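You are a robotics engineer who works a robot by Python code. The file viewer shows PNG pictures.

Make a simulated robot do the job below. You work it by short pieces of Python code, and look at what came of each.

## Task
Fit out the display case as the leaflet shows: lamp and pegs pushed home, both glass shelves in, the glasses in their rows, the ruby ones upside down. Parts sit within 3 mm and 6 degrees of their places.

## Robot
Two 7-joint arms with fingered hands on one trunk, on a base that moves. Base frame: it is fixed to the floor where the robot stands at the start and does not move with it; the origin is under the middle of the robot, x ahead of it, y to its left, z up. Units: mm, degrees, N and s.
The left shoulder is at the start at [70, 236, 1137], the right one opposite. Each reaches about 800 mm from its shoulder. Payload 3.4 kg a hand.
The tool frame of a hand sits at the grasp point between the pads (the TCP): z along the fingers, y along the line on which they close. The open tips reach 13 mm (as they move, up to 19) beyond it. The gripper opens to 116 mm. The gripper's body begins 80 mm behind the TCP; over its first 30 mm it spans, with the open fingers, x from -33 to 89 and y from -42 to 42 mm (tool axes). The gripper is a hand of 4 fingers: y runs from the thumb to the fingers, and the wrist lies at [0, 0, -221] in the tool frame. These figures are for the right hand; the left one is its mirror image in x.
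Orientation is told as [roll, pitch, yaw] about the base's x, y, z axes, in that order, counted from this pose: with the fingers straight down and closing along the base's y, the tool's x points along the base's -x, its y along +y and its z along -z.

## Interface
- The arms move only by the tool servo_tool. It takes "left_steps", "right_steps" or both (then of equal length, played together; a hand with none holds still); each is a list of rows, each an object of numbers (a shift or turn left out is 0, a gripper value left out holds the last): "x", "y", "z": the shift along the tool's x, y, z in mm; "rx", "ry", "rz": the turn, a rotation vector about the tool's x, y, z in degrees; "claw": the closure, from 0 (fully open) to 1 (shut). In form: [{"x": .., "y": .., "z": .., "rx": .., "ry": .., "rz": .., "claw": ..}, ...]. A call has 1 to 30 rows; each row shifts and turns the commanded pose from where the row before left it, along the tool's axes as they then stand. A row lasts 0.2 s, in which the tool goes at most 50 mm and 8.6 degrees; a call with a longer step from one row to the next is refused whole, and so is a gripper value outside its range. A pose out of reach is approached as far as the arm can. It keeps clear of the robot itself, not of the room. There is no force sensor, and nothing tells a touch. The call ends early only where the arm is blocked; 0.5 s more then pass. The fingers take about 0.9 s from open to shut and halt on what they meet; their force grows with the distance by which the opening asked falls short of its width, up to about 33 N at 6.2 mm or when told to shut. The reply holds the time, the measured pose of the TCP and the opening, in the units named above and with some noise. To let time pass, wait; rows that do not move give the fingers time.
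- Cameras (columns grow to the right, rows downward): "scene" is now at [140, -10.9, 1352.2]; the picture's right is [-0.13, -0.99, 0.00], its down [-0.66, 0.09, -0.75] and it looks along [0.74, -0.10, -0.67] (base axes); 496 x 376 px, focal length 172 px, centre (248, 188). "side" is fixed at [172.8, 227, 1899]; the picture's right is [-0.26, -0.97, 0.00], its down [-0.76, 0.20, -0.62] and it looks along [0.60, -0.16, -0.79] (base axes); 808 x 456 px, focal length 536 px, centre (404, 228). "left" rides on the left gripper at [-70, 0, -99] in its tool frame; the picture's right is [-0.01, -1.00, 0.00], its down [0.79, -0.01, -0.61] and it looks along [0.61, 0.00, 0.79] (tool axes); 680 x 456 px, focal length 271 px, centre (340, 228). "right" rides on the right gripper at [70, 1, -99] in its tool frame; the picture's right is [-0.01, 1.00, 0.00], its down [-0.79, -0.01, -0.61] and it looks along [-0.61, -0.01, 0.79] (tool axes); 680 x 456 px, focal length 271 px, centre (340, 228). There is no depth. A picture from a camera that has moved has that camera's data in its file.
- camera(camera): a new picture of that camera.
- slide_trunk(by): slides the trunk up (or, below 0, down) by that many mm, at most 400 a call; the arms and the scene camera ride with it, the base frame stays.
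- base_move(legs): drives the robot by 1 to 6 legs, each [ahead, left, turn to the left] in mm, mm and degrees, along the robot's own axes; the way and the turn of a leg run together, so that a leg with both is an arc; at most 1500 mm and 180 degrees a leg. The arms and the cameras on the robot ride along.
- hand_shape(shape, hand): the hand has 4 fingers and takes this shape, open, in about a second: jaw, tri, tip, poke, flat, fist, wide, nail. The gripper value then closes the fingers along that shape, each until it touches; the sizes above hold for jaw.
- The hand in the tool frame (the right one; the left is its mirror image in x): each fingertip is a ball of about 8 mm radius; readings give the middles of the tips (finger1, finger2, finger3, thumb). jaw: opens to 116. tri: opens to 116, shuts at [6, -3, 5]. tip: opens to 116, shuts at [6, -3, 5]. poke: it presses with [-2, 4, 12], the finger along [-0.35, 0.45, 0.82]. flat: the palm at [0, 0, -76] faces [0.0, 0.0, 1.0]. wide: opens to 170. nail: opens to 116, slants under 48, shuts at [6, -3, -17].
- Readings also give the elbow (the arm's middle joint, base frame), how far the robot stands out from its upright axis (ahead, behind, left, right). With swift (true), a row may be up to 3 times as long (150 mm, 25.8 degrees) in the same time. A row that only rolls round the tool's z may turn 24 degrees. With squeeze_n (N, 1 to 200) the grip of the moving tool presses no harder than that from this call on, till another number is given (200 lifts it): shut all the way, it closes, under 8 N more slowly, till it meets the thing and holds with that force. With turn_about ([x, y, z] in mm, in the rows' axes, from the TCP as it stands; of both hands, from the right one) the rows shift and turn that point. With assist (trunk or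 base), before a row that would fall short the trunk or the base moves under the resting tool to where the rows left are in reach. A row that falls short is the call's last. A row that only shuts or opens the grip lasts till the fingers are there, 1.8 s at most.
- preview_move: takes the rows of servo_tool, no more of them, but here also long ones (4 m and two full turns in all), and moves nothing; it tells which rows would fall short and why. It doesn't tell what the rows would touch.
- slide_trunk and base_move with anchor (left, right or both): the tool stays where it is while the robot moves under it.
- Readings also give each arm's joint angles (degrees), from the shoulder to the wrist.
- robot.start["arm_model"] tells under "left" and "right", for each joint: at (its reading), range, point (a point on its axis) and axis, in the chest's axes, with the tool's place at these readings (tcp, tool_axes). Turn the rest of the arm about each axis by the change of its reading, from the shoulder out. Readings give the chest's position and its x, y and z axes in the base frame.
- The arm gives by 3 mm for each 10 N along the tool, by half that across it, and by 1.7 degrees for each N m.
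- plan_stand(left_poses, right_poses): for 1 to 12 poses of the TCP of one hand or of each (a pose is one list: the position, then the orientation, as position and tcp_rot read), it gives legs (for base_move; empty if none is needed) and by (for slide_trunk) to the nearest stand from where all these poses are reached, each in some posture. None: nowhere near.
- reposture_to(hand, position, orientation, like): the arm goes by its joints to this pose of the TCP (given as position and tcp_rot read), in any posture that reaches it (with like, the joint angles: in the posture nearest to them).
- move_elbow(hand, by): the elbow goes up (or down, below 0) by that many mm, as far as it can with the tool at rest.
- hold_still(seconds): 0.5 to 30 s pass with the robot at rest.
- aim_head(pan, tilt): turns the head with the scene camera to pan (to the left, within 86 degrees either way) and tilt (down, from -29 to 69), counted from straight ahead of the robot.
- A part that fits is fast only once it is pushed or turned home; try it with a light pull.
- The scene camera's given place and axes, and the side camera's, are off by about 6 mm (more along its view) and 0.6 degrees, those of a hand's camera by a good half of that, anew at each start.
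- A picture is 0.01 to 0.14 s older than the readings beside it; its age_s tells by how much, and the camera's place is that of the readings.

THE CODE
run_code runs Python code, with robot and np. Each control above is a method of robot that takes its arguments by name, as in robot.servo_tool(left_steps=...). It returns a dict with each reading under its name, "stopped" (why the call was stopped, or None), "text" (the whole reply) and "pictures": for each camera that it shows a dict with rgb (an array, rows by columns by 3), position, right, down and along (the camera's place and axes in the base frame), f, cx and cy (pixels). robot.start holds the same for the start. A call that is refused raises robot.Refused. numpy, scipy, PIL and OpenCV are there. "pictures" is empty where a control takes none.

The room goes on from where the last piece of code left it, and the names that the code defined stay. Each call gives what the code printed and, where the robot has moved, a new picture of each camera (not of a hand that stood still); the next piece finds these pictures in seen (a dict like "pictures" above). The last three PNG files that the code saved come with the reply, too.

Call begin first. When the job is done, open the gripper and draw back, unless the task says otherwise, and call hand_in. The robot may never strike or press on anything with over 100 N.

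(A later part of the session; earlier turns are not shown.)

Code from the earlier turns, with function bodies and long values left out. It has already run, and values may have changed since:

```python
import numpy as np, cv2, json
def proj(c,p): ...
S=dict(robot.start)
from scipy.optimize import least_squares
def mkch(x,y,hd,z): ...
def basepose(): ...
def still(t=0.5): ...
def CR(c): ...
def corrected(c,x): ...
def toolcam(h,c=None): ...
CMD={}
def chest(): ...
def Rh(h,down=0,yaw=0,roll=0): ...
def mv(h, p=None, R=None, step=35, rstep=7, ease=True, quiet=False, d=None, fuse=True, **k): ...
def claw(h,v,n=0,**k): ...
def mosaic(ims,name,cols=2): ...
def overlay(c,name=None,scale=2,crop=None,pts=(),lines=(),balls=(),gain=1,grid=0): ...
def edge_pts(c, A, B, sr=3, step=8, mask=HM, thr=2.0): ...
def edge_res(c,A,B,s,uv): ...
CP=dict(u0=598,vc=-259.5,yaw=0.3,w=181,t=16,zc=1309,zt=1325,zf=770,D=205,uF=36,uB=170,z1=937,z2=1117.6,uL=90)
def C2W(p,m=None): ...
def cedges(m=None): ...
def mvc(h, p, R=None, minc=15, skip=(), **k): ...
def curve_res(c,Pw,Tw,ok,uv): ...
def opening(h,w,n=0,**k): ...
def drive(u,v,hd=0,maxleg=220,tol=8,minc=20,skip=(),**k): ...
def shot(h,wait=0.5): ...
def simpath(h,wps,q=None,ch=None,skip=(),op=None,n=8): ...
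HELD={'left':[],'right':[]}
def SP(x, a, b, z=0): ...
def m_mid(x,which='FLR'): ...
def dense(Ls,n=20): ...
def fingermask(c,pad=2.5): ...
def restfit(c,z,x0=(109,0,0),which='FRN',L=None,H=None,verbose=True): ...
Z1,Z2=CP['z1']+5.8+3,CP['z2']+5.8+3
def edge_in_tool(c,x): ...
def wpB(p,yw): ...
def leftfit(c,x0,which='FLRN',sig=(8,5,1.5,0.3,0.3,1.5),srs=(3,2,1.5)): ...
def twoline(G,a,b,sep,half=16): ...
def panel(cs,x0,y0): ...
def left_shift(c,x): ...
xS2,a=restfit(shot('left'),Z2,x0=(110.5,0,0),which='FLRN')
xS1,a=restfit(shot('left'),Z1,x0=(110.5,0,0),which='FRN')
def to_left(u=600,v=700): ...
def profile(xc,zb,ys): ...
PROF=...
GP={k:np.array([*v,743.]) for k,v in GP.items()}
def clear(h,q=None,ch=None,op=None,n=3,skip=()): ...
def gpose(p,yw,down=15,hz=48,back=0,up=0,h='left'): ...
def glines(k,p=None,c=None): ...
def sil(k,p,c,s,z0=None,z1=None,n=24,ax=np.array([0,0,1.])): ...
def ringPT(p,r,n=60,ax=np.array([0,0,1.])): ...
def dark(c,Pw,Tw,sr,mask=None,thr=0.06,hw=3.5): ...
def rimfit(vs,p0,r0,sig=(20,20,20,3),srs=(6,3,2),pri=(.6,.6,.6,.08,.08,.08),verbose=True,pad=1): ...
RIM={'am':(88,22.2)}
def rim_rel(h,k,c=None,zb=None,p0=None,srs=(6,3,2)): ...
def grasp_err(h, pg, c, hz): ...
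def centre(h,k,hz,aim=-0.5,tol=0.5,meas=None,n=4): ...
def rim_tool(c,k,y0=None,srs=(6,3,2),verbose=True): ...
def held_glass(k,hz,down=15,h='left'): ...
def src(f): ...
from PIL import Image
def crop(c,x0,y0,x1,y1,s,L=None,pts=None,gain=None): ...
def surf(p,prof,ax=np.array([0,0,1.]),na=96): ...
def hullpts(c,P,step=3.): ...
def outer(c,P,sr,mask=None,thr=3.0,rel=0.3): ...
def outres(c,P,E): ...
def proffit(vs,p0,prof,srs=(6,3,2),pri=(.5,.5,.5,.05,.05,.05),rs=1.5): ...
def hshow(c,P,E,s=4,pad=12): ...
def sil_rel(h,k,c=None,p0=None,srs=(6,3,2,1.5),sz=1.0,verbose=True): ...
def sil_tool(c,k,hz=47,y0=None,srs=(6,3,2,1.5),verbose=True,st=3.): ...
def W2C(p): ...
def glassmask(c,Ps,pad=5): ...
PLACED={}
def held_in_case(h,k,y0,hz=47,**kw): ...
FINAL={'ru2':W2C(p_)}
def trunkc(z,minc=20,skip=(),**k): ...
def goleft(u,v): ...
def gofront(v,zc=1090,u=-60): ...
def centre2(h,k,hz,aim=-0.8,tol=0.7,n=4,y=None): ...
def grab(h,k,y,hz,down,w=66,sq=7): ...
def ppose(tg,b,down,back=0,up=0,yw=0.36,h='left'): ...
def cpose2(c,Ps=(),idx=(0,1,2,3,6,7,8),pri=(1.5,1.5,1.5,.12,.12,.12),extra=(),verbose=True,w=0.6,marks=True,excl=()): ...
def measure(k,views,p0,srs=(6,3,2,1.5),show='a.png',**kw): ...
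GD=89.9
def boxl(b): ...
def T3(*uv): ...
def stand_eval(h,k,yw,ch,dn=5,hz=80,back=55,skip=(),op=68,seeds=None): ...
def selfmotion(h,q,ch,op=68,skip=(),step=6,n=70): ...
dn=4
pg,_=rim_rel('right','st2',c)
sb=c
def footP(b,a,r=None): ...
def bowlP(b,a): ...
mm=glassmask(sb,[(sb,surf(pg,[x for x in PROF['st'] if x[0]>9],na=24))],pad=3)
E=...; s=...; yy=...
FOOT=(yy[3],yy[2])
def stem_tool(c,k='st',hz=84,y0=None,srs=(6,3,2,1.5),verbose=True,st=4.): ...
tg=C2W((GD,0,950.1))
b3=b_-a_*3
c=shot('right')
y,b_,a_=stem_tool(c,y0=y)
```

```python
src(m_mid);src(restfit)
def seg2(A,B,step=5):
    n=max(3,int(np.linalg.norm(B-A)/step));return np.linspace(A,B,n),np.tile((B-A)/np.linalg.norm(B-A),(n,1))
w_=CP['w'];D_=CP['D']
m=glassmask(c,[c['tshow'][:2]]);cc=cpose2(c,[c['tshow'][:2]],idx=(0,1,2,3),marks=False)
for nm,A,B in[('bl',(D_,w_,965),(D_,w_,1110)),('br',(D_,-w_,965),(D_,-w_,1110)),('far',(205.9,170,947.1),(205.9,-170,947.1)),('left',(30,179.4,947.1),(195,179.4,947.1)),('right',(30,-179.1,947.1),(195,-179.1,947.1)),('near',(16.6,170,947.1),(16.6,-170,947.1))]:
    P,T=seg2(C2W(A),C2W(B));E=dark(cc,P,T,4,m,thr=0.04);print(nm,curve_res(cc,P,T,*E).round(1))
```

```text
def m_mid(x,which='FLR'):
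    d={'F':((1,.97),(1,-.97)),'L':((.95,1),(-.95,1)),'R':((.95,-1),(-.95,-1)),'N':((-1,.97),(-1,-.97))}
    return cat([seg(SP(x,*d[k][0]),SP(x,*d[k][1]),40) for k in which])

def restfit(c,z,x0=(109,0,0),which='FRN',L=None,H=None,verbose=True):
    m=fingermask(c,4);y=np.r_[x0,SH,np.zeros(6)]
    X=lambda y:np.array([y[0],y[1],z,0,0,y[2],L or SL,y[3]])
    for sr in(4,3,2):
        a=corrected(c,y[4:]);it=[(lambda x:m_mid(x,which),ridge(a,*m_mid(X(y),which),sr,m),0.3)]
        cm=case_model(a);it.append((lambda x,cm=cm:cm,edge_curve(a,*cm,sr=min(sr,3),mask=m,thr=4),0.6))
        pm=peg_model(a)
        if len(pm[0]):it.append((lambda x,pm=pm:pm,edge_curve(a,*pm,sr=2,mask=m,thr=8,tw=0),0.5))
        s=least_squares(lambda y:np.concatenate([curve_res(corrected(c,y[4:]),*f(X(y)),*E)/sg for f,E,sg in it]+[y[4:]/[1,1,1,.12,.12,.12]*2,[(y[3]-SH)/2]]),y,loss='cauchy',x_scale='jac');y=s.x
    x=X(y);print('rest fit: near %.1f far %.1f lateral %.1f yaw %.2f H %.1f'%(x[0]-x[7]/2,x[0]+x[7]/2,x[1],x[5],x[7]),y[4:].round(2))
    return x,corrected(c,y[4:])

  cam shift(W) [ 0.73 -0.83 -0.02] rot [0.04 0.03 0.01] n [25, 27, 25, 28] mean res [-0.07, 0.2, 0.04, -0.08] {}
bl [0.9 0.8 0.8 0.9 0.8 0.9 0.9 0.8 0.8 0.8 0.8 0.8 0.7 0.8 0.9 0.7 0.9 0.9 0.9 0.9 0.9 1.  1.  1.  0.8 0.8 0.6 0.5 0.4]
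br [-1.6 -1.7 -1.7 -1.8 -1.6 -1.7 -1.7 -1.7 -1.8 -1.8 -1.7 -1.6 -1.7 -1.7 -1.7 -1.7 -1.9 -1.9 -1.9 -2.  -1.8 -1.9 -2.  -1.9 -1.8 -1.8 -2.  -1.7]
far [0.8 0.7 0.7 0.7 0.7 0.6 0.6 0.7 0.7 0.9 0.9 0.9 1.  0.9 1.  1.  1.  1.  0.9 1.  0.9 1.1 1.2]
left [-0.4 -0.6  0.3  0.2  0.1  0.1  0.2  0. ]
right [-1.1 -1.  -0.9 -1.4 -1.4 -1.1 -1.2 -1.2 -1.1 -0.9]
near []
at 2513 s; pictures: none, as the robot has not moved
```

```python
def cpose3(c,Ps=(),zs=947.1,pri=(1.5,1.5,1.5,.12,.12,.12),verbose=True,excl=(),marks=None):
    pl={k:p for k,p in PLACED.items() if GP.get(k) is not None and k not in excl and p[2]>zs-5}
    m=glassmask(c,list(Ps)+[(c,surf(p,[(z,r+2) for z,r in PROF[k[:2]]],na=24)) for k,p in pl.items()]);ed=[e for i,e in enumerate(cedges()) if i in(0,1,2,3,4,5)];cc=c
    RD=[]
    for A,B,wt in[((D_,w_-1.7,zs+18),(D_,w_-1.7,zs+160),1.2),((D_,-w_+1.7,zs+18),(D_,-w_+1.7,zs+160),1.2),((205.9,170,zs-1),(205.9,-170,zs-1),0.8),((30,178.8,zs),(195,178.8,zs),0.8),((30,-178.5,zs),(195,-178.5,zs),0.8)]:
        P,T=seg2(C2W(A),C2W(B));ok=(P-c['position'])@c['along']>25
        if ok.sum()>2:RD.append((P[ok],T[ok],wt))
    for sr in(4,2.5,1.5):
        E=[edge_pts(cc,A,B,sr,step=5,mask=m) for A,B in ed];ER=[dark(cc,P,T,sr+0.5,m,thr=0.04) for P,T,wt in RD]
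        def res(x):
            k=corrected(c,x);return np.concatenate([edge_res(k,A,B,s,uv)/0.6 for (A,B),(s,uv) in zip(ed,E) if len(s)]+[curve_res(k,P,T,*e)/wt for (P,T,wt),e in zip(RD,ER)]+[x/np.array(pri)*2])
        s=least_squares(res,np.zeros(6),loss='soft_l1');cc=corrected(c,s.x)
    if verbose:print('  cam shift(W)',(cc['position']-c['position']).round(2),'rot',s.x[3:].round(2),'edges',[(len(e[0]),round(float(np.mean(edge_res(cc,A,B,*e))),1)) for (A,B),e in zip(ed,E) if len(e[0])],'ridges',[(int(e[0].sum()),round(float(np.mean(curve_res(cc,P,T,*e))),1)) if e[0].any() else None for (P,T,wt),e in zip(RD,ER)])
    return cc
def held_shelf(h,k,y0,zs=947.1,fit=None,hz=84):
    c=shot(h);y,b,a=(fit or stem_tool)(c,k,hz=hz,y0=y0);tc,P,E=c['tshow'];cc=cpose3(c,[(tc,P)],zs);T=CR(cc)@CR(tc).T
    bw=cc['position']+T@(b-tc['position']);aw=T@a;bw0=c['position']+CR(c)@CR(tc).T@(b-tc['position']);p,R=CMD[h]
    print('  base in case',W2C(bw).round(2),'| by readings',W2C(bw0).round(2),'| by CMD',W2C(p+R@b).round(2),'tilt',np.degrees(aw[:2]).round(1),'mid in case',W2C(bw+aw*hz)[:2].round(2));return y,bw,aw,c
y,bw,aw,c=held_shelf('right','st2',y)
mvc('right',*ppose(tg,b3,dn,70,7,h='right'),step=15,skip=('shelf1',));y,bw,aw,c=held_shelf('right','st2',y)
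mvc('right',*ppose(tg,b3,dn,0,4,h='right'),step=10,skip=('shelf1',),minc=4);y,bw,aw,c=held_shelf('right','st2',y)
Image.fromarray(crop(c['tshow'][0],240,100,440,370,4,c['rings'],pts=c['EF'][:,:2],gain=1.3)).save('a.png')
```

```text
mid(tool) [1.5  0.49 3.45] tilt fwd -0.4 side 0.2 base: ahead -0.3 side 0.3 below 82.4 n 31 54 res 0.19
  cam shift(W) [ 0.7  -0.41  0.32] rot [ 0.04  0.08 -0.01] edges [(25, -0.0), (27, 0.2), (24, 0.1), (28, 0.0)] ridges [(28, -0.4), (28, -0.4), (21, -0.0), (8, -0.4), (10, -0.4)]
  base in case [-50.66   1.51 964.31] | by readings [-51.47   2.2  963.92] | by CMD [-50.83   0.14 965.24] tilt [-0.5 -0.1] mid in case [-51.42   1.3 ]
right -> [ 612.78 -259.59 1042.98] err [-0.4  0.9  0.3] [0.01 0.2  0.24] q [  28  117 -102   91   -5  -61 -105] open 36.7
   clear [(55, 'tip', 'shelf2'), (89, 'held', 'ru2'), (115, 'held', 'ru3')] elbow [ 235. -326. 1313.]
  mid(tool) [1.51 0.58 3.41] tilt fwd -0.5 side 0.1 base: ahead -0.3 side 0.5 below 82.4 n 32 58 res 0.17
  cam shift(W) [ 0.49 -0.78 -0.36] rot [ 0.01 -0.06 -0.09] edges [(15, 0.2), (14, 0.1), (14, -0.2), (10, 0.1)] ridges [(28, -0.4), (27, -0.1), None, (5, -0.1), (9, -0.0)]
  base in case [ 19.01   0.25 959.72] | by readings [ 18.5    0.94 960.07] | by CMD [ 19.17  -0.08 960.26] tilt [-0.4 -0.1] mid in case [18.44  0.08]
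right -> [ 682.78 -259.15 1039.98] err [ 1.   0.7 -0.8] [-0.01  0.2   0.14] q [  28  106 -104   67   -4  -47 -102] open 36.7
   clear [(5, 'cam', 'shelf2'), (83, 'held', 'ru2'), (91, 'held', 'caseK')] elbow [ 247. -303. 1271.]
  mid(tool) [1.56 0.56 3.48] tilt fwd -0.6 side 0.0 base: ahead -0.1 side 0.5 below 82.4 n 42 65 res 0.17
  cam shift(W) [ 1.07 -1.33 -0.01] rot [ 0.01  0.02 -0.05] edges [] ridges [(26, -0.0), (27, 0.1), (4, 0.0), (15, -0.0), (16, -0.0)]
  base in case [ 89.74   0.37 956.43] | by readings [ 88.64   1.81 956.41] | by CMD [ 89.42  -0.09 957.31] tilt [-0.6 -0.1] mid in case [88.9  0.3]
at 2519 s; pictures: scene, right, side, a.png
```

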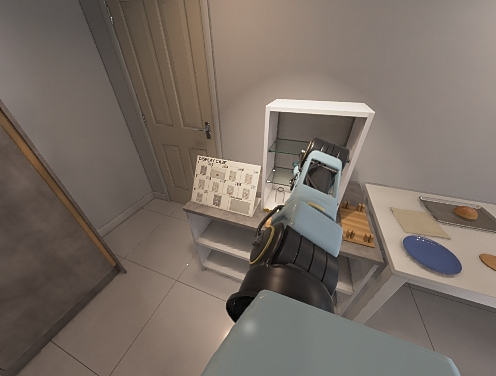

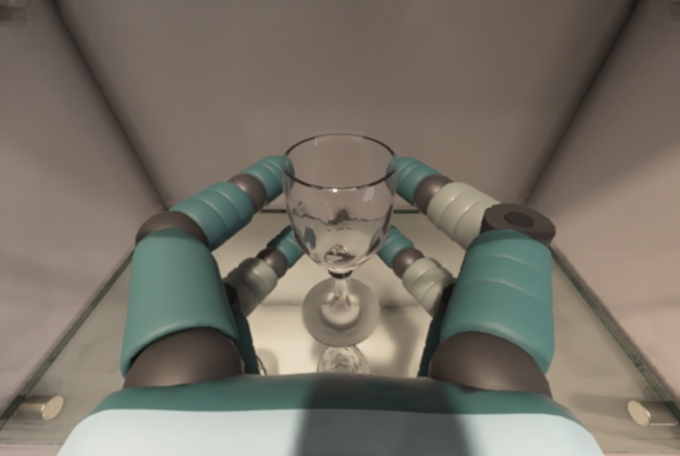

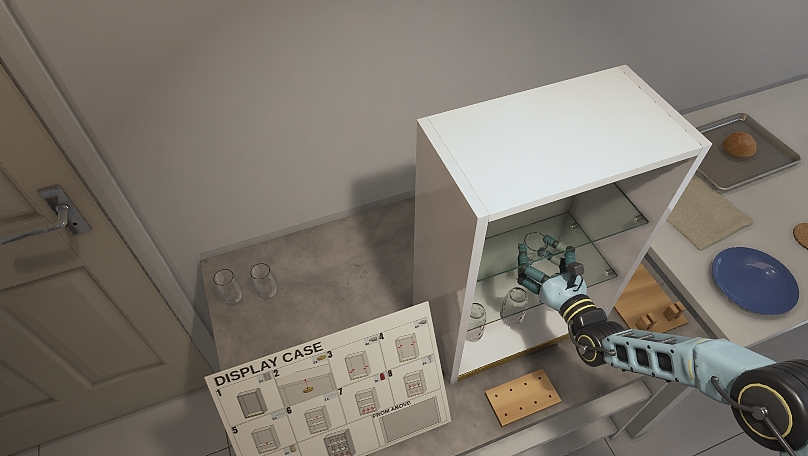

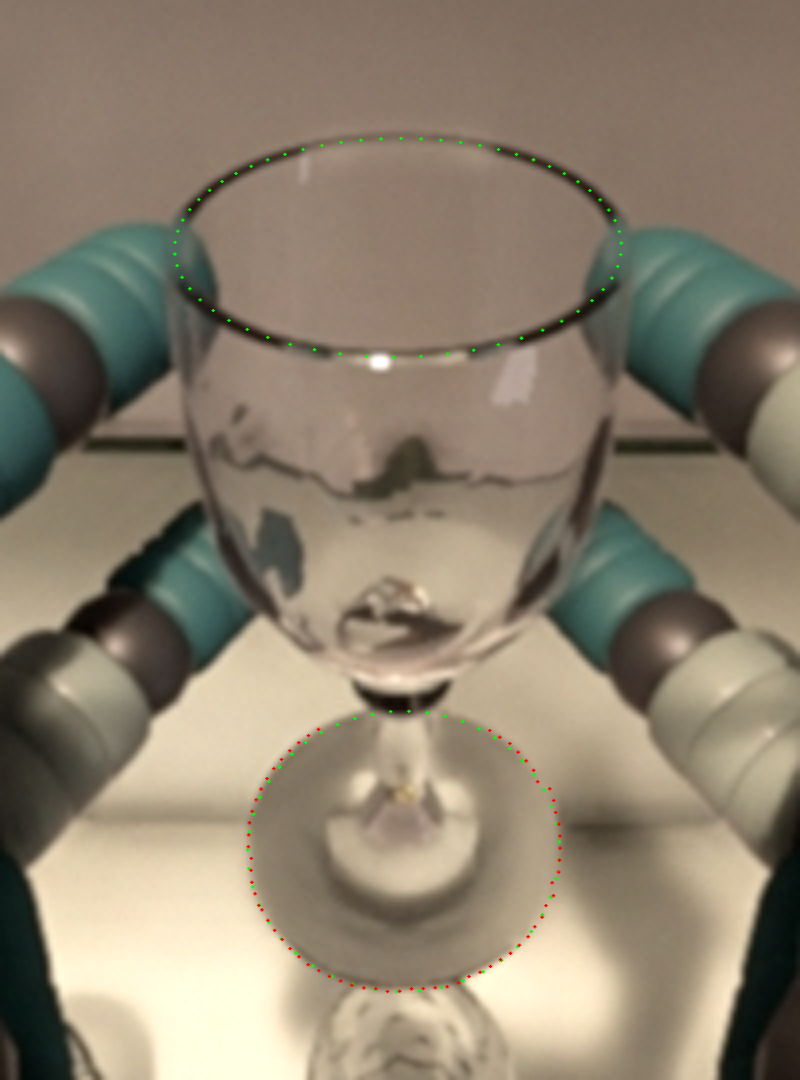

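```python
def setdown(h,k,y,bw,first,zs=947.1,d=(0,0),stepz=1.3,n=5,**kw):
    z0=bw[2];c0=CMD[h][0][2];mv(h,d=[d[0],d[1],-first],step=2,quiet=True)
    for i in range(n):
        y,bw,aw,c=held_shelf(h,k,y,zs,**kw);lag=(bw[2]-z0)-(CMD[h][0][2]-c0);print('  >> z %.2f lag %.2f'%(bw[2],lag))
        if lag>0.8:break
        mv(h,d=[0,0,-stepz],step=2,quiet=True)
    return y,bw,aw,c
y,bw,aw,c=setdown('right','st2',y,bw,3.0,d=(0.2,-0.3),n=4)
Image.fromarray(crop(c['tshow'][0],240,100,440,370,4,c['rings'],gain=1.3)).save('a.png')
```

```text
mid(tool) [1.58 0.56 3.42] tilt fwd -0.6 side 0.0 base: ahead -0.1 side 0.5 below 82.3 n 42 64 res 0.18
  cam shift(W) [ 1.14 -0.34 -0.92] rot [ 0.01  0.   -0.03] edges [] ridges [(26, -0.0), (27, 0.1), (3, 0.0), (16, -0.0), (16, -0.0)]
  base in case [ 90.32   0.27 953.74] | by readings [ 89.16   0.66 954.65] | by CMD [ 89.53  -0.38 954.33] tilt [-0.6 -0. ] mid in case [89.51  0.2 ]
  >> z 953.74 lag 0.31
  mid(tool) [1.57 0.56 3.44] tilt fwd -0.6 side 0.0 base: ahead -0.1 side 0.5 below 82.3 n 42 64 res 0.18
  cam shift(W) [ 0.99 -0.43 -0.53] rot [ 0.01  0.   -0.03] edges [] ridges [(26, -0.0), (27, 0.1), (3, 0.0), (17, -0.0), (14, -0.0)]
  base in case [ 90.6    0.43 952.29] | by readings [ 89.58   0.91 952.81] | by CMD [ 89.57  -0.41 953.02] tilt [-0.6  0. ] mid in case [89.7   0.47]
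  >> z 952.29 lag 0.17
  mid(tool) [1.58 0.57 3.42] tilt fwd -0.6 side 0.0 base: ahead -0.1 side 0.5 below 82.3 n 42 64 res 0.17
  cam shift(W) [ 0.71 -0.54 -1.1 ] rot [-0.01 -0.    0.04] edges [] ridges [(26, -0.1), (27, -0.0), (1, -0.2), (18, 0.0), (15, -0.0)]
  base in case [ 89.92   0.82 951.01] | by readings [ 89.23   1.32 952.13] | by CMD [ 89.54  -0.44 951.73] tilt [-0.6  0.1] mid in case [89.05  0.98]
  >> z 951.01 lag 0.19
  mid(tool) [1.77 0.54 3.46] tilt fwd -0.4 side 0.1 base: ahead -0.4 side 0.5 below 82.2 n 42 63 res 0.18
  cam shift(W) [ 0.48 -1.02 -0.74] rot [ 0.    0.01 -0.04] edges [] ridges [(27, 0.0), (26, 0.0), (1, -0.1), (18, -0.0), (14, -0.1)]
  base in case [ 90.32   0.36 950.47] | by readings [ 89.85   1.47 951.21] | by CMD [ 89.3   -0.36 950.61] tilt [-0.4 -0. ] mid in case [89.78  0.33]
  >> z 950.47 lag 0.95
at 2524 s; pictures: scene, right, side, a.png
```

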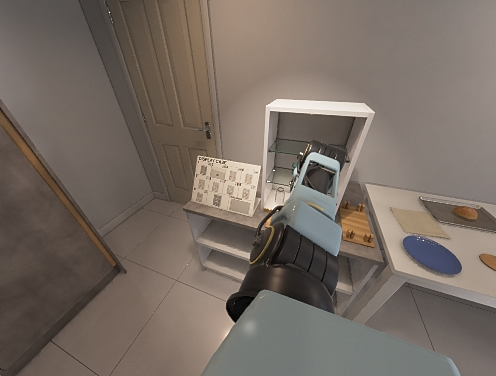

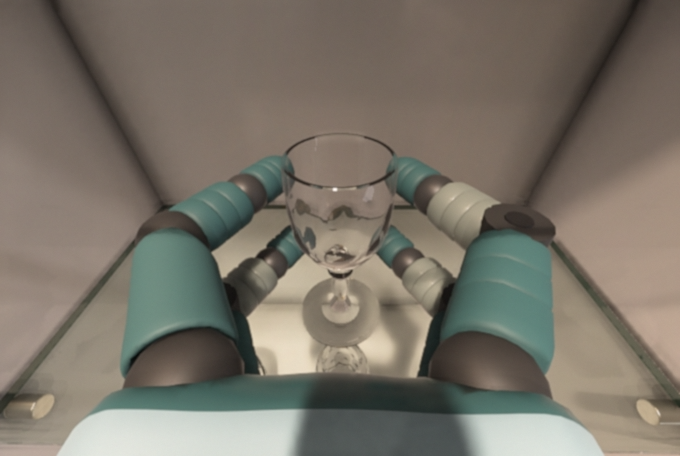

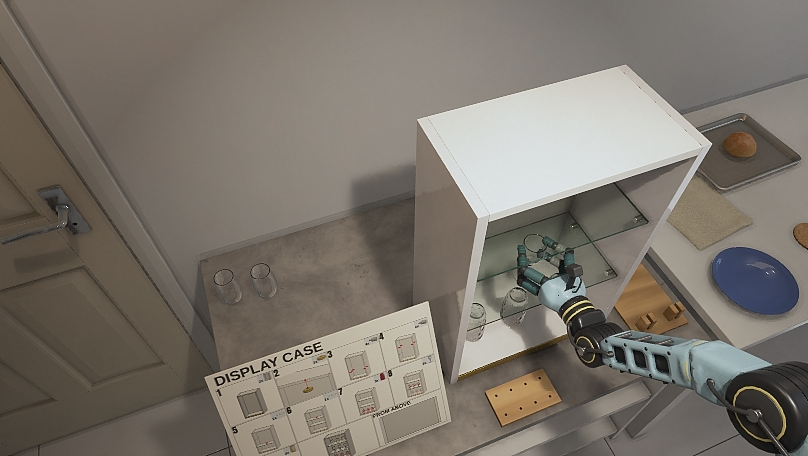

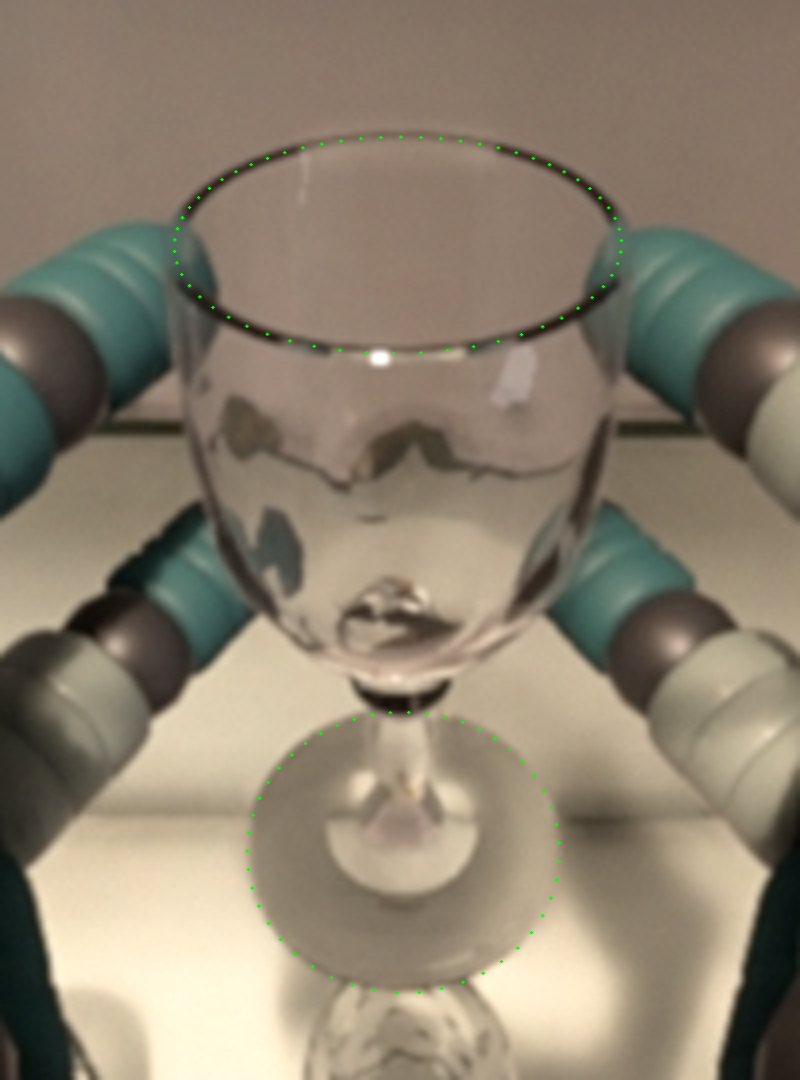

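```python
opening('right',50);opening('right',64);HELD['right']=[];GP['st2']=tg.copy()
VS=[shot('right')]
mv('right',d=[-50,0,2],step=10,quiet=True);VS.append(shot('right'))
mv('right',d=[-55,0,0],step=15,quiet=True);VS.append(shot('right'))
for lat,yw_ in[(70,-25),(-70,25)]:
    mvc('right',C2W((-35,lat,1040)),Rh('right',4,yw_),step=20,minc=12);VS.append(shot('right'))
def measure_rim(k,views,p0,zs=947.1,free=False,show='a.png',foot=True):
    big=[(z*1.03,r+4) for z,r in PROF[k[:2]]];VC=[cpose3(c,[(c,surf(p0,big,na=24))],zs,excl=(k,)) for c in views];H,r=RIM[k[:2]];up=np.array([0,0,1.])
    ms=[fingermask(c,1) for c in VC]
    def fit(idx,free):
        y=np.r_[p0[:2],p0[2]+H,r]
        for sr in(5,3,2):
            E=[dark(VC[i],*ringPT(y[:3],y[3]),sr,ms[i]) for i in idx]
            s=least_squares(lambda y:np.concatenate([curve_res(VC[i],*ringPT(y[:3],y[3]),*e)/0.3 for i,e in zip(idx,E)]+[(y[2:]-[p0[2]+H,r])/([5,1] if free else [0.01,0.01])]),y,loss='soft_l1',x_scale='jac');y=s.x
        return y,E,np.median(abs(s.fun))*0.3
    for i in range(len(VC)):
        y,E,rs=fit([i],False);print('   view',i,W2C(y[:3])[:2].round(2),int(E[0][0].sum()),'res %.2f'%rs)
    y,E,rs=fit(range(len(VC)),False);print(k,'rim fixed',W2C(y[:3]).round(2),'res %.2f'%rs);p=np.r_[y[:2],p0[2]]
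    y,E,rs=fit(range(len(VC)),True);print(k,'rim free',W2C(y[:3]).round(2),'H %.2f r %.2f res %.2f'%(y[2]-p0[2],y[3],rs));pf=np.r_[y[:2],p0[2]]
    if k[:2]=='st' and foot:
        yy=np.r_[pf,26.];F=lambda yy:surf(yy[:3],[(0,yy[3]),(1.5,yy[3])]);mm=[glassmask(c,[(c,surf(pf,[x for x in PROF['st'] if x[0]>9],na=24))],pad=2) for c in VC]
        for sr in(4,2.5,1.5):
            E=[outer(c,F(yy),sr,m,thr=2.5,rel=0.4) for c,m in zip(VC,mm)];s=least_squares(lambda yy:np.concatenate([outres(c,F(yy),e)/0.4 for c,e in zip(VC,E)]),yy,loss='soft_l1');yy=s.x
        print('  foot',W2C(yy[:3]).round(2),'r %.2f'%yy[3],[len(e) for e in E],'res %.2f'%(np.median(abs(s.fun))*0.4))
    if show:
        ims=[]
        for c in VC:
            uv=proj(c,surf(pf,PROF[k[:2]],na=24));x0,y0=np.maximum(0,uv.min(0)-12).astype(int);x1,y1=(uv.max(0)+12).astype(int);ims.append(crop(c,x0,y0,x1,y1,3,[ringPT(y[:3],y[3],40)[0],ringPT(pf,PROF[k[:2]][0][1] if k[:2]!='st' else 26,40)[0]]))
        mosaic(ims,show,cols=len(ims))
    return p,pf
p_,pf=measure_rim('st2',VS,tg)
```

```text
right opening 50.8 [[18.8, 33.5, 3.9], [-19.3, 33.1, 5.4], [-19.3, -33.0, 5.1], [19.3, -34.1, 5.3]]
right opening 62.7 [[18.6, 39.7, 5.3], [-19.3, 39.9, 4.1], [-18.8, -39.1, 4.7], [18.9, -39.9, 4.6]]
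right -> [ 562.64 -190.33 1040.  ] err [ 0.8  1.8 -0.8] [-0.13  0.06  0.41] q [  35  104  -82   87   23  -89 -135] open 62.9
   clear [(59, 'finger', 'caseL'), (62, 'tip', 'shelf2'), (68, 'tip', 'shelf1')] elbow [ 251. -292. 1263.]
right -> [ 563.51 -330.33 1040.  ] err [ 0.8  0.7 -1. ] [-0.18  0.02  0.11] q [  28  117 -131   90  -45  -74  -67] open 63.2
   clear [(57, 'finger', 'caseR'), (63, 'tip', 'shelf2'), (66, 'tip', 'shelf1')] elbow [ 231. -341. 1318.]
  cam shift(W) [ 1.34 -0.73 -1.34] rot [-0.01  0.02 -0.01] edges [] ridges [(25, -0.0), (26, 0.0), (8, -0.0), (14, -0.1), (10, 0.0)]
  cam shift(W) [ 1.05 -0.57  0.78] rot [ 0.   -0.03 -0.04] edges [(3, 0.5)] ridges [(26, -0.4), (26, 0.3), (10, 0.3), (8, -0.1), (11, 0.1)]
  cam shift(W) [ 0.46 -0.09  0.18] rot [ 0.02  0.03 -0.03] edges [(19, 0.1), (22, 0.3), (18, -0.0), (21, -0.1)] ridges [(26, -0.7), (26, -0.4), (24, -0.1), (2, -0.1), (7, -0.5)]
  cam shift(W) [ 0.22 -1.7  -0.19] rot [ 0.13 -0.12 -0.03] edges [(13, -0.2), (35, -0.0), (12, 0.3), (35, 0.1)] ridges [(28, -0.2), (26, -0.1), (23, -0.2), None, (25, -0.2)]
  cam shift(W) [-0.68  1.4  -0.79] rot [0.   0.04 0.04] edges [(34, 0.2), (15, 0.1), (35, -0.2), (13, -0.0)] ridges [(26, -0.7), (27, -0.2), (21, 0.0), (24, -0.1), None]
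   view 0 [90.47  0.33] 59 res 0.47
   view 1 [92.1   0.67] 60 res 0.19
   view 2 [94.1   1.02] 47 res 0.15
   view 3 [93.89 -2.28] 43 res 0.16
   view 4 [92.77  3.68] 46 res 0.14
st2 rim fixed [  88.14    0.63 1061.14] res 0.30
st2 rim free [  87.62    0.6  1061.35] H 111.25 r 21.56 res 0.30
  foot [ 88.15   0.57 950.41] r 25.80 [52, 24, 30, 27, 26] res 0.44
at 2536 s; pictures: scene, right, side
```

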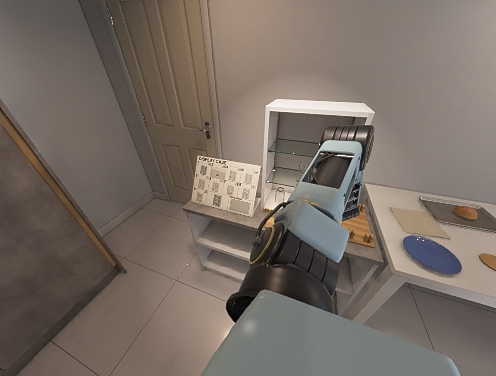

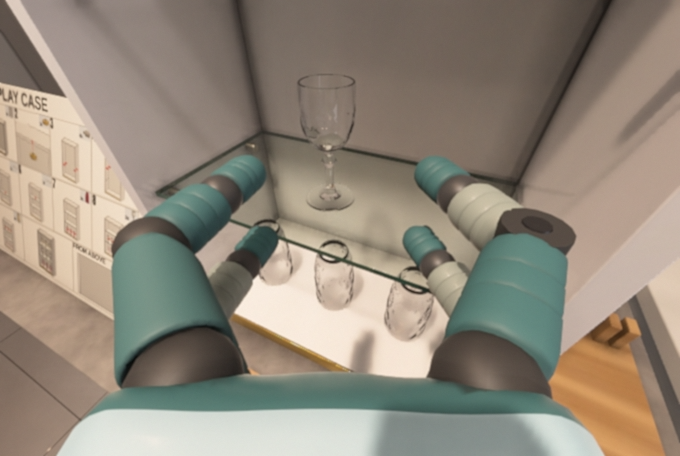

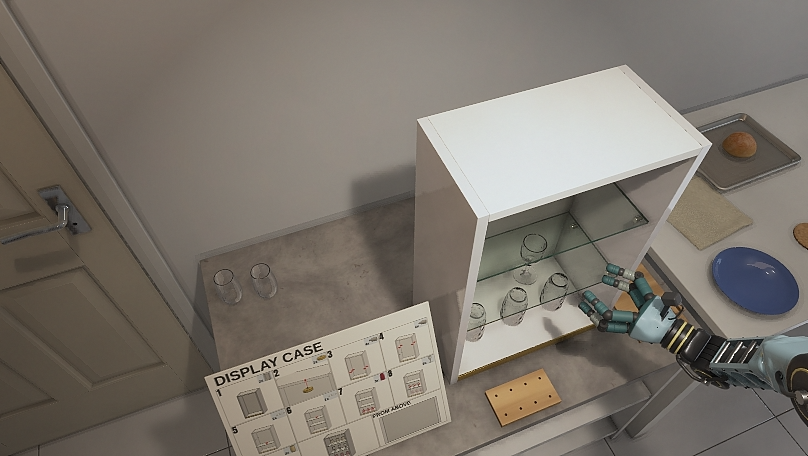

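```python
pT=C2W((88.05,0.58,950.1));c0=cpose3(VS[0],[(VS[0],surf(pT,[(z*1.03,r+4) for z,r in PROF['st']],na=24))],excl=('st2',));m=fingermask(c0,1);yy=np.array([111.2,21.6])
for sr in(3,2):
    E=dark(c0,*ringPT(pT+[0,0,yy[0]],yy[1]),sr,m);s=least_squares(lambda yy:curve_res(c0,*ringPT(pT+[0,0,yy[0]],yy[1]),*E)/0.3,yy,loss='soft_l1');yy=s.x
print('rim near',yy,np.median(abs(s.fun))*0.3);RIMN=tuple(yy)
mm=glassmask(c0,[(c0,surf(pT,[x for x in PROF['st'] if x[0]>9],na=24))],pad=2);yy=np.array([0,25.8]);F=lambda yy:surf(pT+[0,0,yy[0]],[(0,yy[1]),(1.5,yy[1])])
for sr in(3,2,1.5):
    E=outer(c0,F(yy),sr,mm,thr=1.5);s=least_squares(lambda yy:outres(c0,F(yy),E)/0.4,yy,loss='soft_l1');yy=s.x
print('foot',yy,np.median(abs(s.fun))*0.4);FOOT=tuple(yy)
RIM['st']=RIMN;PROF['st']=[(z*RIMN[0]/109.7,r*0.985 if z>5 else 25.8) for z,r in PROF['st']]
y,b_,a_=stem_tool(VS[0]);stem_tool(sb)
GP['st2']=pT.copy()
mvc('right',*gpose(pT,0.36,dn,83,105,2,'right'),step=20,minc=12);mvc('right',*gpose(pT,0.36,dn,83,0,0,'right'),step=12,minc=4,skip=('st2','shelf1'))
y,bw,aw,c=held_shelf('right','st2',y)
```

```text
cam shift(W) [ 1.34 -0.73 -1.34] rot [-0.01  0.02 -0.01] edges [] ridges [(25, -0.0), (26, 0.0), (7, -0.0), (14, -0.1), (10, 0.0)]
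rim near [110.99  21.63] 0.43087081314928155
foot [ 0.68 25.87] 0.2546452958229679
  mid(tool) [1.69 0.72 2.46] tilt fwd -0.1 side 0.1 base: ahead -1.8 side 0.6 below 82.2 n 58 60 res 0.22
  mid(tool) [0.84 0.82 1.53] tilt fwd 0.1 side 0.1 base: ahead -3.1 side 0.7 below 82.9 n 60 57 res 0.28
right -> [ 576.63 -259.67 1035.41] err [0.9 1.2 0.9] [-0.01  0.1   0.04] q [  28  119 -103   99   -6  -68 -105] open 63.2
   clear [(65, 'tip', 'shelf1'), (68, 'tip', 'shelf2'), (76, 'tip', 'st2')] elbow [ 230. -330. 1323.]
right -> [ 681.63 -259.01 1033.41] err [1.3 1.3 0.6] [0.05 0.1  0.04] q [  30  105 -106   66   -4  -48 -101] open 63.2
   clear [(8, 'cam', 'shelf2'), (106, 'tip', 'caseK'), (121, 'finger', 'pegLF2')] elbow [ 249. -303. 1266.]
  mid(tool) [2.24 1.66 2.41] tilt fwd -0.2 side 0.1 base: ahead -1.6 side 1.6 below 81.6 n 56 61 res 0.23
  cam shift(W) [ 1.17 -1.   -1.11] rot [0.01 0.02 0.02] edges [] ridges [(24, -0.0), (26, -0.0), (11, 0.0), (13, -0.0), (10, 0.1)]
  base in case [ 88.08   0.34 950.08] | by readings [ 86.9    1.39 951.19] | by CMD [ 86.41  -1.09 951.48] tilt [-0.1 -0.1] mid in case [87.98  0.22]
at 2541 s; pictures: scene, right, side
```

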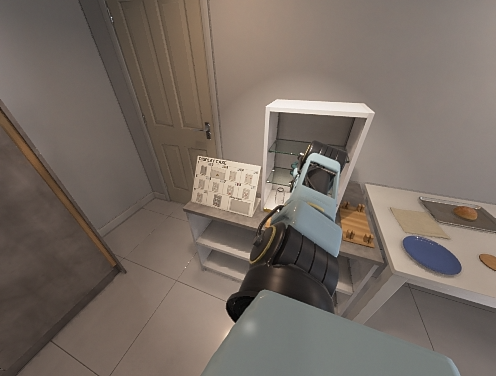

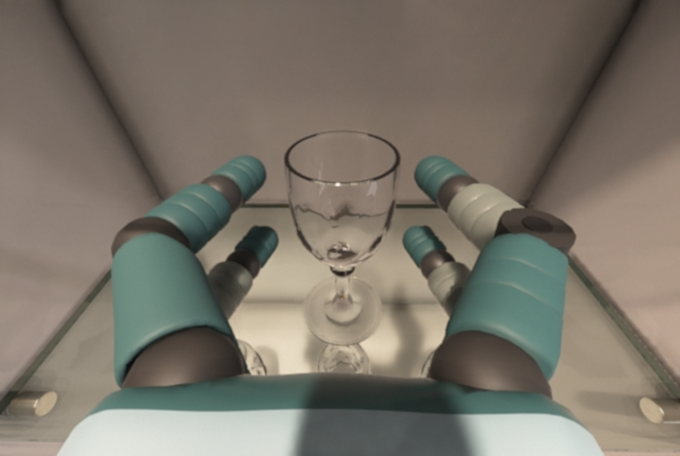

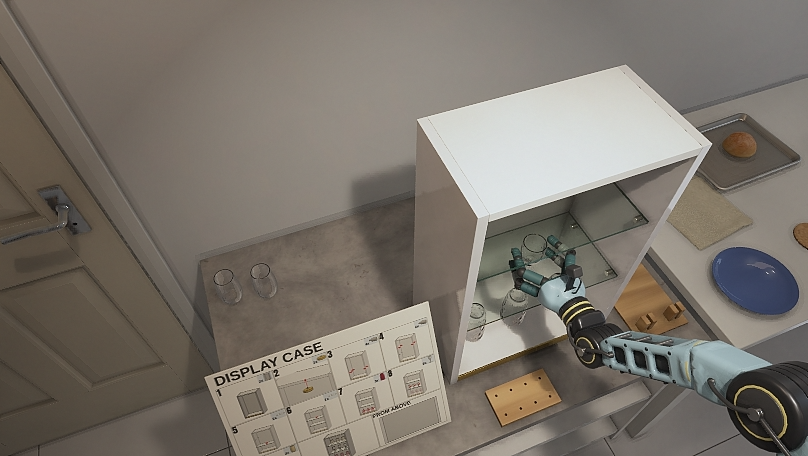

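```python
R=CMD['right'][1];mv('right',d=R@[0,1.0,0]+[0,0,0.5],step=2,quiet=True)
opening('right',55);claw('right',1,squeeze_n=6);y,bw,aw,c=held_shelf('right','st2',y)
e=tg-bw;mv('right',d=[e[0]*0.5,e[1]*0.5,2.5],step=2,quiet=True);y,bw,aw,c=held_shelf('right','st2',y)
e=tg-bw;mv('right',d=[e[0],e[1],0],step=2,quiet=True);y,bw,aw,c=held_shelf('right','st2',y)
e=tg-bw;mv('right',d=[e[0]*0.6,e[1]*0.6,e[2]-0.5],step=2,quiet=True);y,bw,aw,c=held_shelf('right','st2',y)
```

```text
right opening 54.9 [[19.1, 35.1, 4.7], [-18.9, 34.3, 3.5], [-19.1, -34.5, 4.7], [18.1, -36.0, 3.4]]
right opening 37.4 [[19.1, 27.6, 3.4], [-18.7, 23.0, 4.2], [-19.2, -21.9, 3.7], [18.5, -27.4, 3.5]]
  mid(tool) [2.59 0.89 3.16] tilt fwd 0.1 side -0.0 base: ahead -1.2 side 0.9 below 81.3 n 48 63 res 0.20
  cam shift(W) [ 1.09 -0.57 -1.6 ] rot [ 0.01  0.01 -0.04] edges [] ridges [(26, 0.0), (26, 0.0), (1, 0.1), (19, -0.0), (14, -0.0)]
  base in case [ 88.34   0.45 950.03] | by readings [ 87.23   1.1  951.61] | by CMD [ 87.1   -1.41 952.28] tilt [0.1 0. ] mid in case [88.47  0.48]
  mid(tool) [2.49 0.86 3.39] tilt fwd -0.4 side 0.2 base: ahead -0.3 side 0.6 below 81.4 n 46 64 res 0.18
  cam shift(W) [ 1.19 -0.85 -0.5 ] rot [0.01 0.01 0.03] edges [] ridges [(27, -0.1), (27, -0.0), (2, -0.0), (19, 0.0), (14, 0.0)]
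  base in case [ 89.96  -0.45 952.61] | by readings [ 88.74   0.4  953.09] | by CMD [ 88.65  -1.34 954.67] tilt [-0.4 -0.2] mid in case [89.43 -0.72]
  mid(tool) [2.48 0.85 3.45] tilt fwd -0.4 side 0.2 base: ahead -0.3 side 0.6 below 81.5 n 47 65 res 0.19
  cam shift(W) [ 0.24 -0.11 -0.08] rot [ 0.01 -0.01 -0.12] edges [] ridges [(26, 0.0), (27, 0.1), (3, 0.0), (18, -0.0), (15, -0.1)]
  base in case [ 90.38   0.38 953.22] | by readings [ 90.11   0.56 953.29] | by CMD [ 88.64  -0.86 954.65] tilt [-0.4 -0.2] mid in case [89.86  0.14]
  mid(tool) [2.73 0.85 3.34] tilt fwd -0.1 side -0.0 base: ahead -0.9 side 0.9 below 81.2 n 51 63 res 0.19
  cam shift(W) [ 1.02 -0.59 -0.71] rot [ 0.    0.01 -0.04] edges [] ridges [(26, -0.0), (26, 0.1), (2, -0.2), (19, -0.0), (13, -0.0)]
  base in case [ 89.56   0.03 949.92] | by readings [ 88.55   0.7  950.62] | by CMD [ 87.9   -1.36 951.29] tilt [-0.2 -0. ] mid in case [89.25 -0.02]
at 2549 s; pictures: scene, right, side
```

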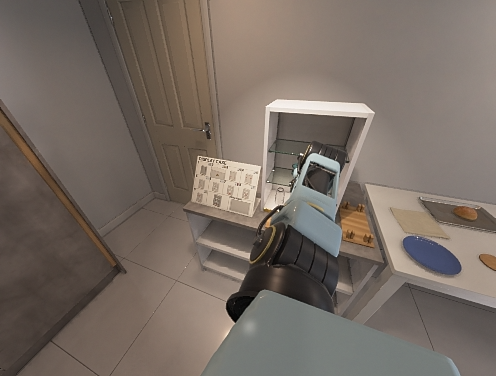

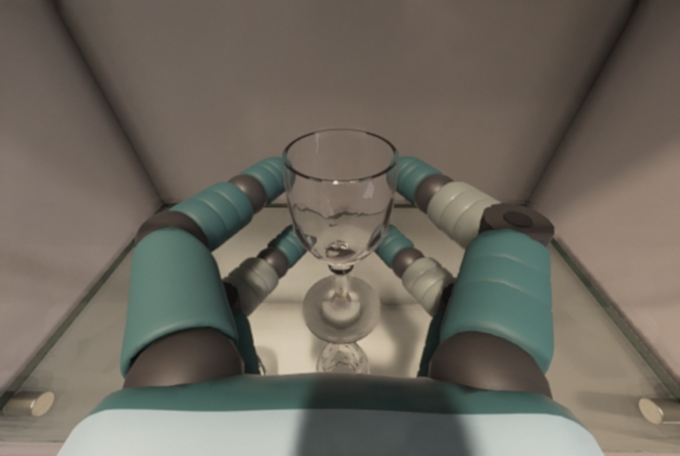

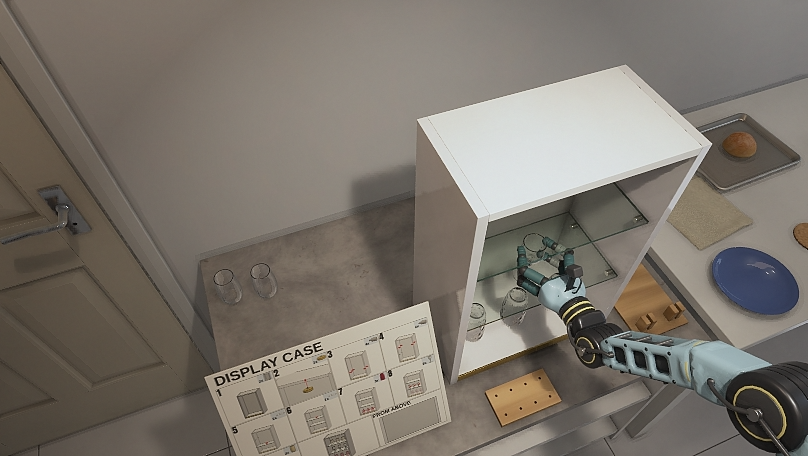

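```python
def release_views(h,lat0,zv,lats=((70,-25),(-70,25)),w=(50,64)):
    opening(h,w[0]);opening(h,w[1]);HELD[h]=[];V=[shot(h)]
    mv(h,d=[-50,0,2],step=10,quiet=True);V.append(shot(h))
    mv(h,d=[-55,0,0],step=15,quiet=True);V.append(shot(h))
    for lat,yw_ in lats:
        mvc(h,C2W((-38,lat,zv)),Rh(h,4,yw_),step=20,minc=12,quiet=True);V.append(shot(h))
    return V
GP['st2']=tg.copy();VS=release_views('right',0,1040)
p_,pf=measure_rim('st2',VS,tg);PLACED['st2']=pf.copy();GP['st2']=pf.copy();FINAL['st2']=W2C(pf)
```

```text
right opening 50.2 [[19.2, 34.3, 4.9], [-18.8, 33.3, 5.1], [-18.3, -32.7, 4.7], [18.3, -34.2, 5.2]]
right opening 63.4 [[19.0, 39.7, 5.2], [-18.8, 38.7, 4.2], [-19.8, -39.2, 5.3], [18.0, -39.3, 4.7]]
  cam shift(W) [ 1.52 -0.8  -1.1 ] rot [-0.01  0.02 -0.03] edges [] ridges [(25, -0.0), (26, 0.1), (8, -0.0), (14, -0.1), (10, 0.1)]
  cam shift(W) [ 1.09 -0.35 -0.25] rot [-0.01 -0.03 -0.06] edges [(3, 0.5)] ridges [(27, -0.4), (26, 0.3), (9, 0.2), (8, -0.1), (10, -0.0)]
  cam shift(W) [0.88 0.62 0.28] rot [ 0.03 -0.   -0.05] edges [(20, 0.1), (22, 0.3), (19, 0.1), (21, -0.0)] ridges [(26, -0.7), (26, -0.4), (24, -0.1), (4, -0.2), (6, -0.6)]
  cam shift(W) [ 0.72 -1.28  0.33] rot [ 0.18 -0.12 -0.03] edges [(13, -0.2), (34, -0.0), (13, 0.3), (36, 0.1)] ridges [(27, -0.2), (26, -0.2), (23, -0.2), None, (22, -0.2)]
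  cam shift(W) [-0.14  0.95  0.07] rot [0.04 0.16 0.11] edges [(33, 0.2), (15, 0.2), (30, -0.2), (14, -0.1)] ridges [(26, -0.7), (27, -0.3), (22, 0.1), (22, -0.1), None]
   view 0 [88.79 -0.01] 60 res 0.39
   view 1 [89.18  0.42] 60 res 0.25
   view 2 [89.21  1.  ] 45 res 0.20
   view 3 [90.14 -0.07] 44 res 0.16
   view 4 [88.79  0.82] 45 res 0.10
st2 rim fixed [  89.02    0.4  1061.13] res 0.30
st2 rim free [  88.61    0.39 1061.3 ] H 111.20 r 21.55 res 0.29
  foot [ 89.47   0.31 950.15] r 25.85 [56, 26, 32, 27, 28] res 0.49
at 2561 s; pictures: scene, right, side
```

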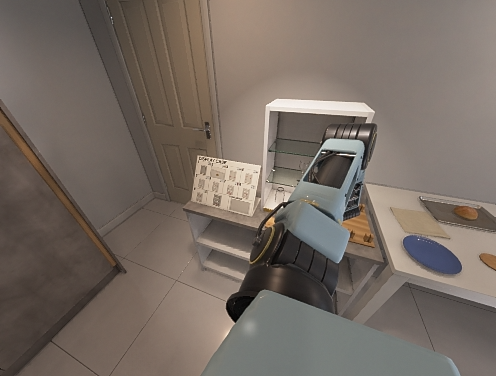

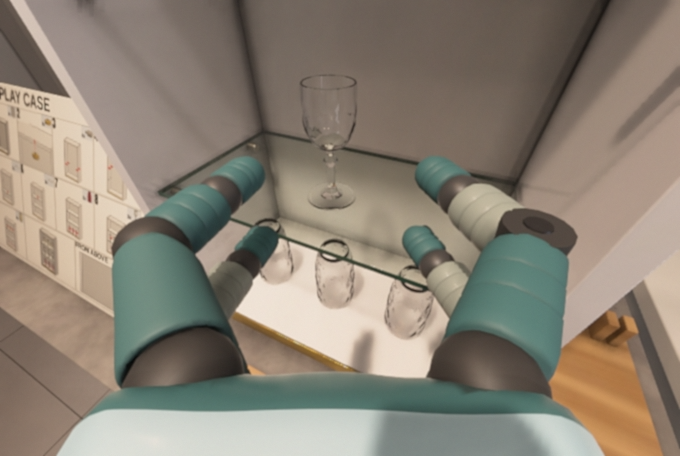

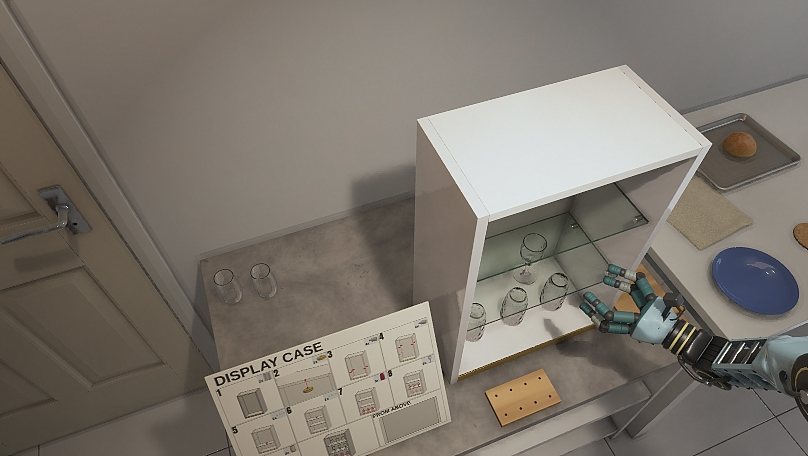

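```python
PLACED['st2']=C2W((89.2,0.35,950.1));GP['st2']=PLACED['st2'].copy();FINAL['st2']=W2C(GP['st2'])
def goright(yw,vb=-790,vh=-615,ub=148,zc=1200):
    b=basepose();z=chest()[0][2];mvc('right',[b[0]+775,b[1]+90,z-190],Rh('right',4,5),step=25);drive(-258,vb,90,maxleg=450);trunkc(zc)
    b=basepose();mvc('right',[b[0]+765,vh,zc-205],Rh('right',4,yw),step=30);drive(ub,vb,90,maxleg=250)
goright(55);g=GP['st3'];b=basepose()
for zc in(1010,1050):
    for yw in(50,56):
        print(zc,yw);ch=mkch(b[0],b[1],b[2],zc);simpath('right',[gpose(g,yw,dn,84,65,40,'right'),gpose(g,yw,dn,84,55,0,'right'),gpose(g,yw,dn,84,0,0,'right')],ch=ch,skip=('st3',))
```

```text
right -> [ 522.2 -257.  1040. ] err [ 1.2  0.2 -1.2] [-0.38  0.05  0.01] q [  28  124 -105  113  -12  -75 -103] open 64.0
   clear [(96, 'tip', 'shelf2'), (100, 'tip', 'shelf1'), (124, 'tip', 'st2')] elbow [ 219. -340. 1341.]
base [-260.2 -783.2   90.4] legs 1 t 2565.5 clear (55, 'tip', 'caseR', 'right')
chest [-259.46 -784.37 1201.1 ]
right -> [ 504.8 -615.   995. ] err [-1.5  0.9  0.2] [-0.2   0.24 -0.2 ] q [  22  114 -116   90  -68  -79  -68] open 64.0
   clear [(168, 'box', 'plate'), (169, 'tip', 'caseR'), (173, 'tip', 'postsF')] elbow [ 235. -755. 1279.]
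base [ 144.1 -793.6   89.6] legs 2 t 2573.5 clear (121, 'tip', 'caseR', 'right')
1010 50
[ 975. -582.  866.] e 0.0 q [  21.  119. -101.   83.  -68.  -60.  -63.] elbow [ 633. -773. 1110.] (4, 'box', 'table2')
[ 982. -575.  826.] e 0.0 q [  22.  111. -104.   77.  -66.  -62.  -64.] elbow [ 646. -763. 1076.] (26, 'wrist', 'table2')
[1017. -532.  826.] e 0.0 q [ 22. 104. -97.  63. -69. -53. -60.] elbow [ 653. -748. 1045.] (26, 'wrist', 'postsB')
1010 56
[ 981. -587.  866.] e 0.0 q [  20.  115. -105.   74.  -74.  -65.  -54.] elbow [ 640. -768. 1095.] (4, 'box', 'table2')
[ 987. -578.  826.] e 0.0 q [  21.  107. -107.   68.  -72.  -66.  -55.] elbow [ 650. -757. 1059.] (26, 'wrist', 'table2')
[1017. -533.  826.] e 0.0 q [  22.  101. -101.   54.  -76.  -58.  -50.] elbow [ 655. -743. 1029.] (26, 'wrist', 'table2')
1050 50
[ 975. -582.  866.] e 0.0 q [  23.  112. -105.   79.  -66.  -63.  -65.] elbow [ 644. -767. 1120.] (35, 'finger', 'postsB')
[ 982. -575.  826.] e 0.0 q [  23.  104. -108.   71.  -63.  -64.  -65.] elbow [ 653. -753. 1082.] (26, 'wrist', 'table2')
[1017. -532.  826.] e 0.0 q [  25.   97. -104.   56.  -67.  -55.  -60.] elbow [ 656. -737. 1050.] (26, 'wrist', 'postsB')
1050 56
[ 981. -587.  866.] e 0.0 q [  22.  109. -109.   69.  -72.  -67.  -56.] elbow [ 649. -761. 1103.] (36, 'finger', 'postsB')
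[ 987. -578.  826.] e 0.0 q [  23.  100. -113.   61.  -68.  -69.  -55.] elbow [ 655. -747. 1064.] (26, 'wrist', 'table2')
[1017. -533.  826.] e 0.0 q [  24.   92. -109.   46.  -72.  -60.  -49.] elbow [ 655. -731. 1031.] (26, 'wrist', 'table2')
at 2574 s; pictures: scene, right, left, side
```

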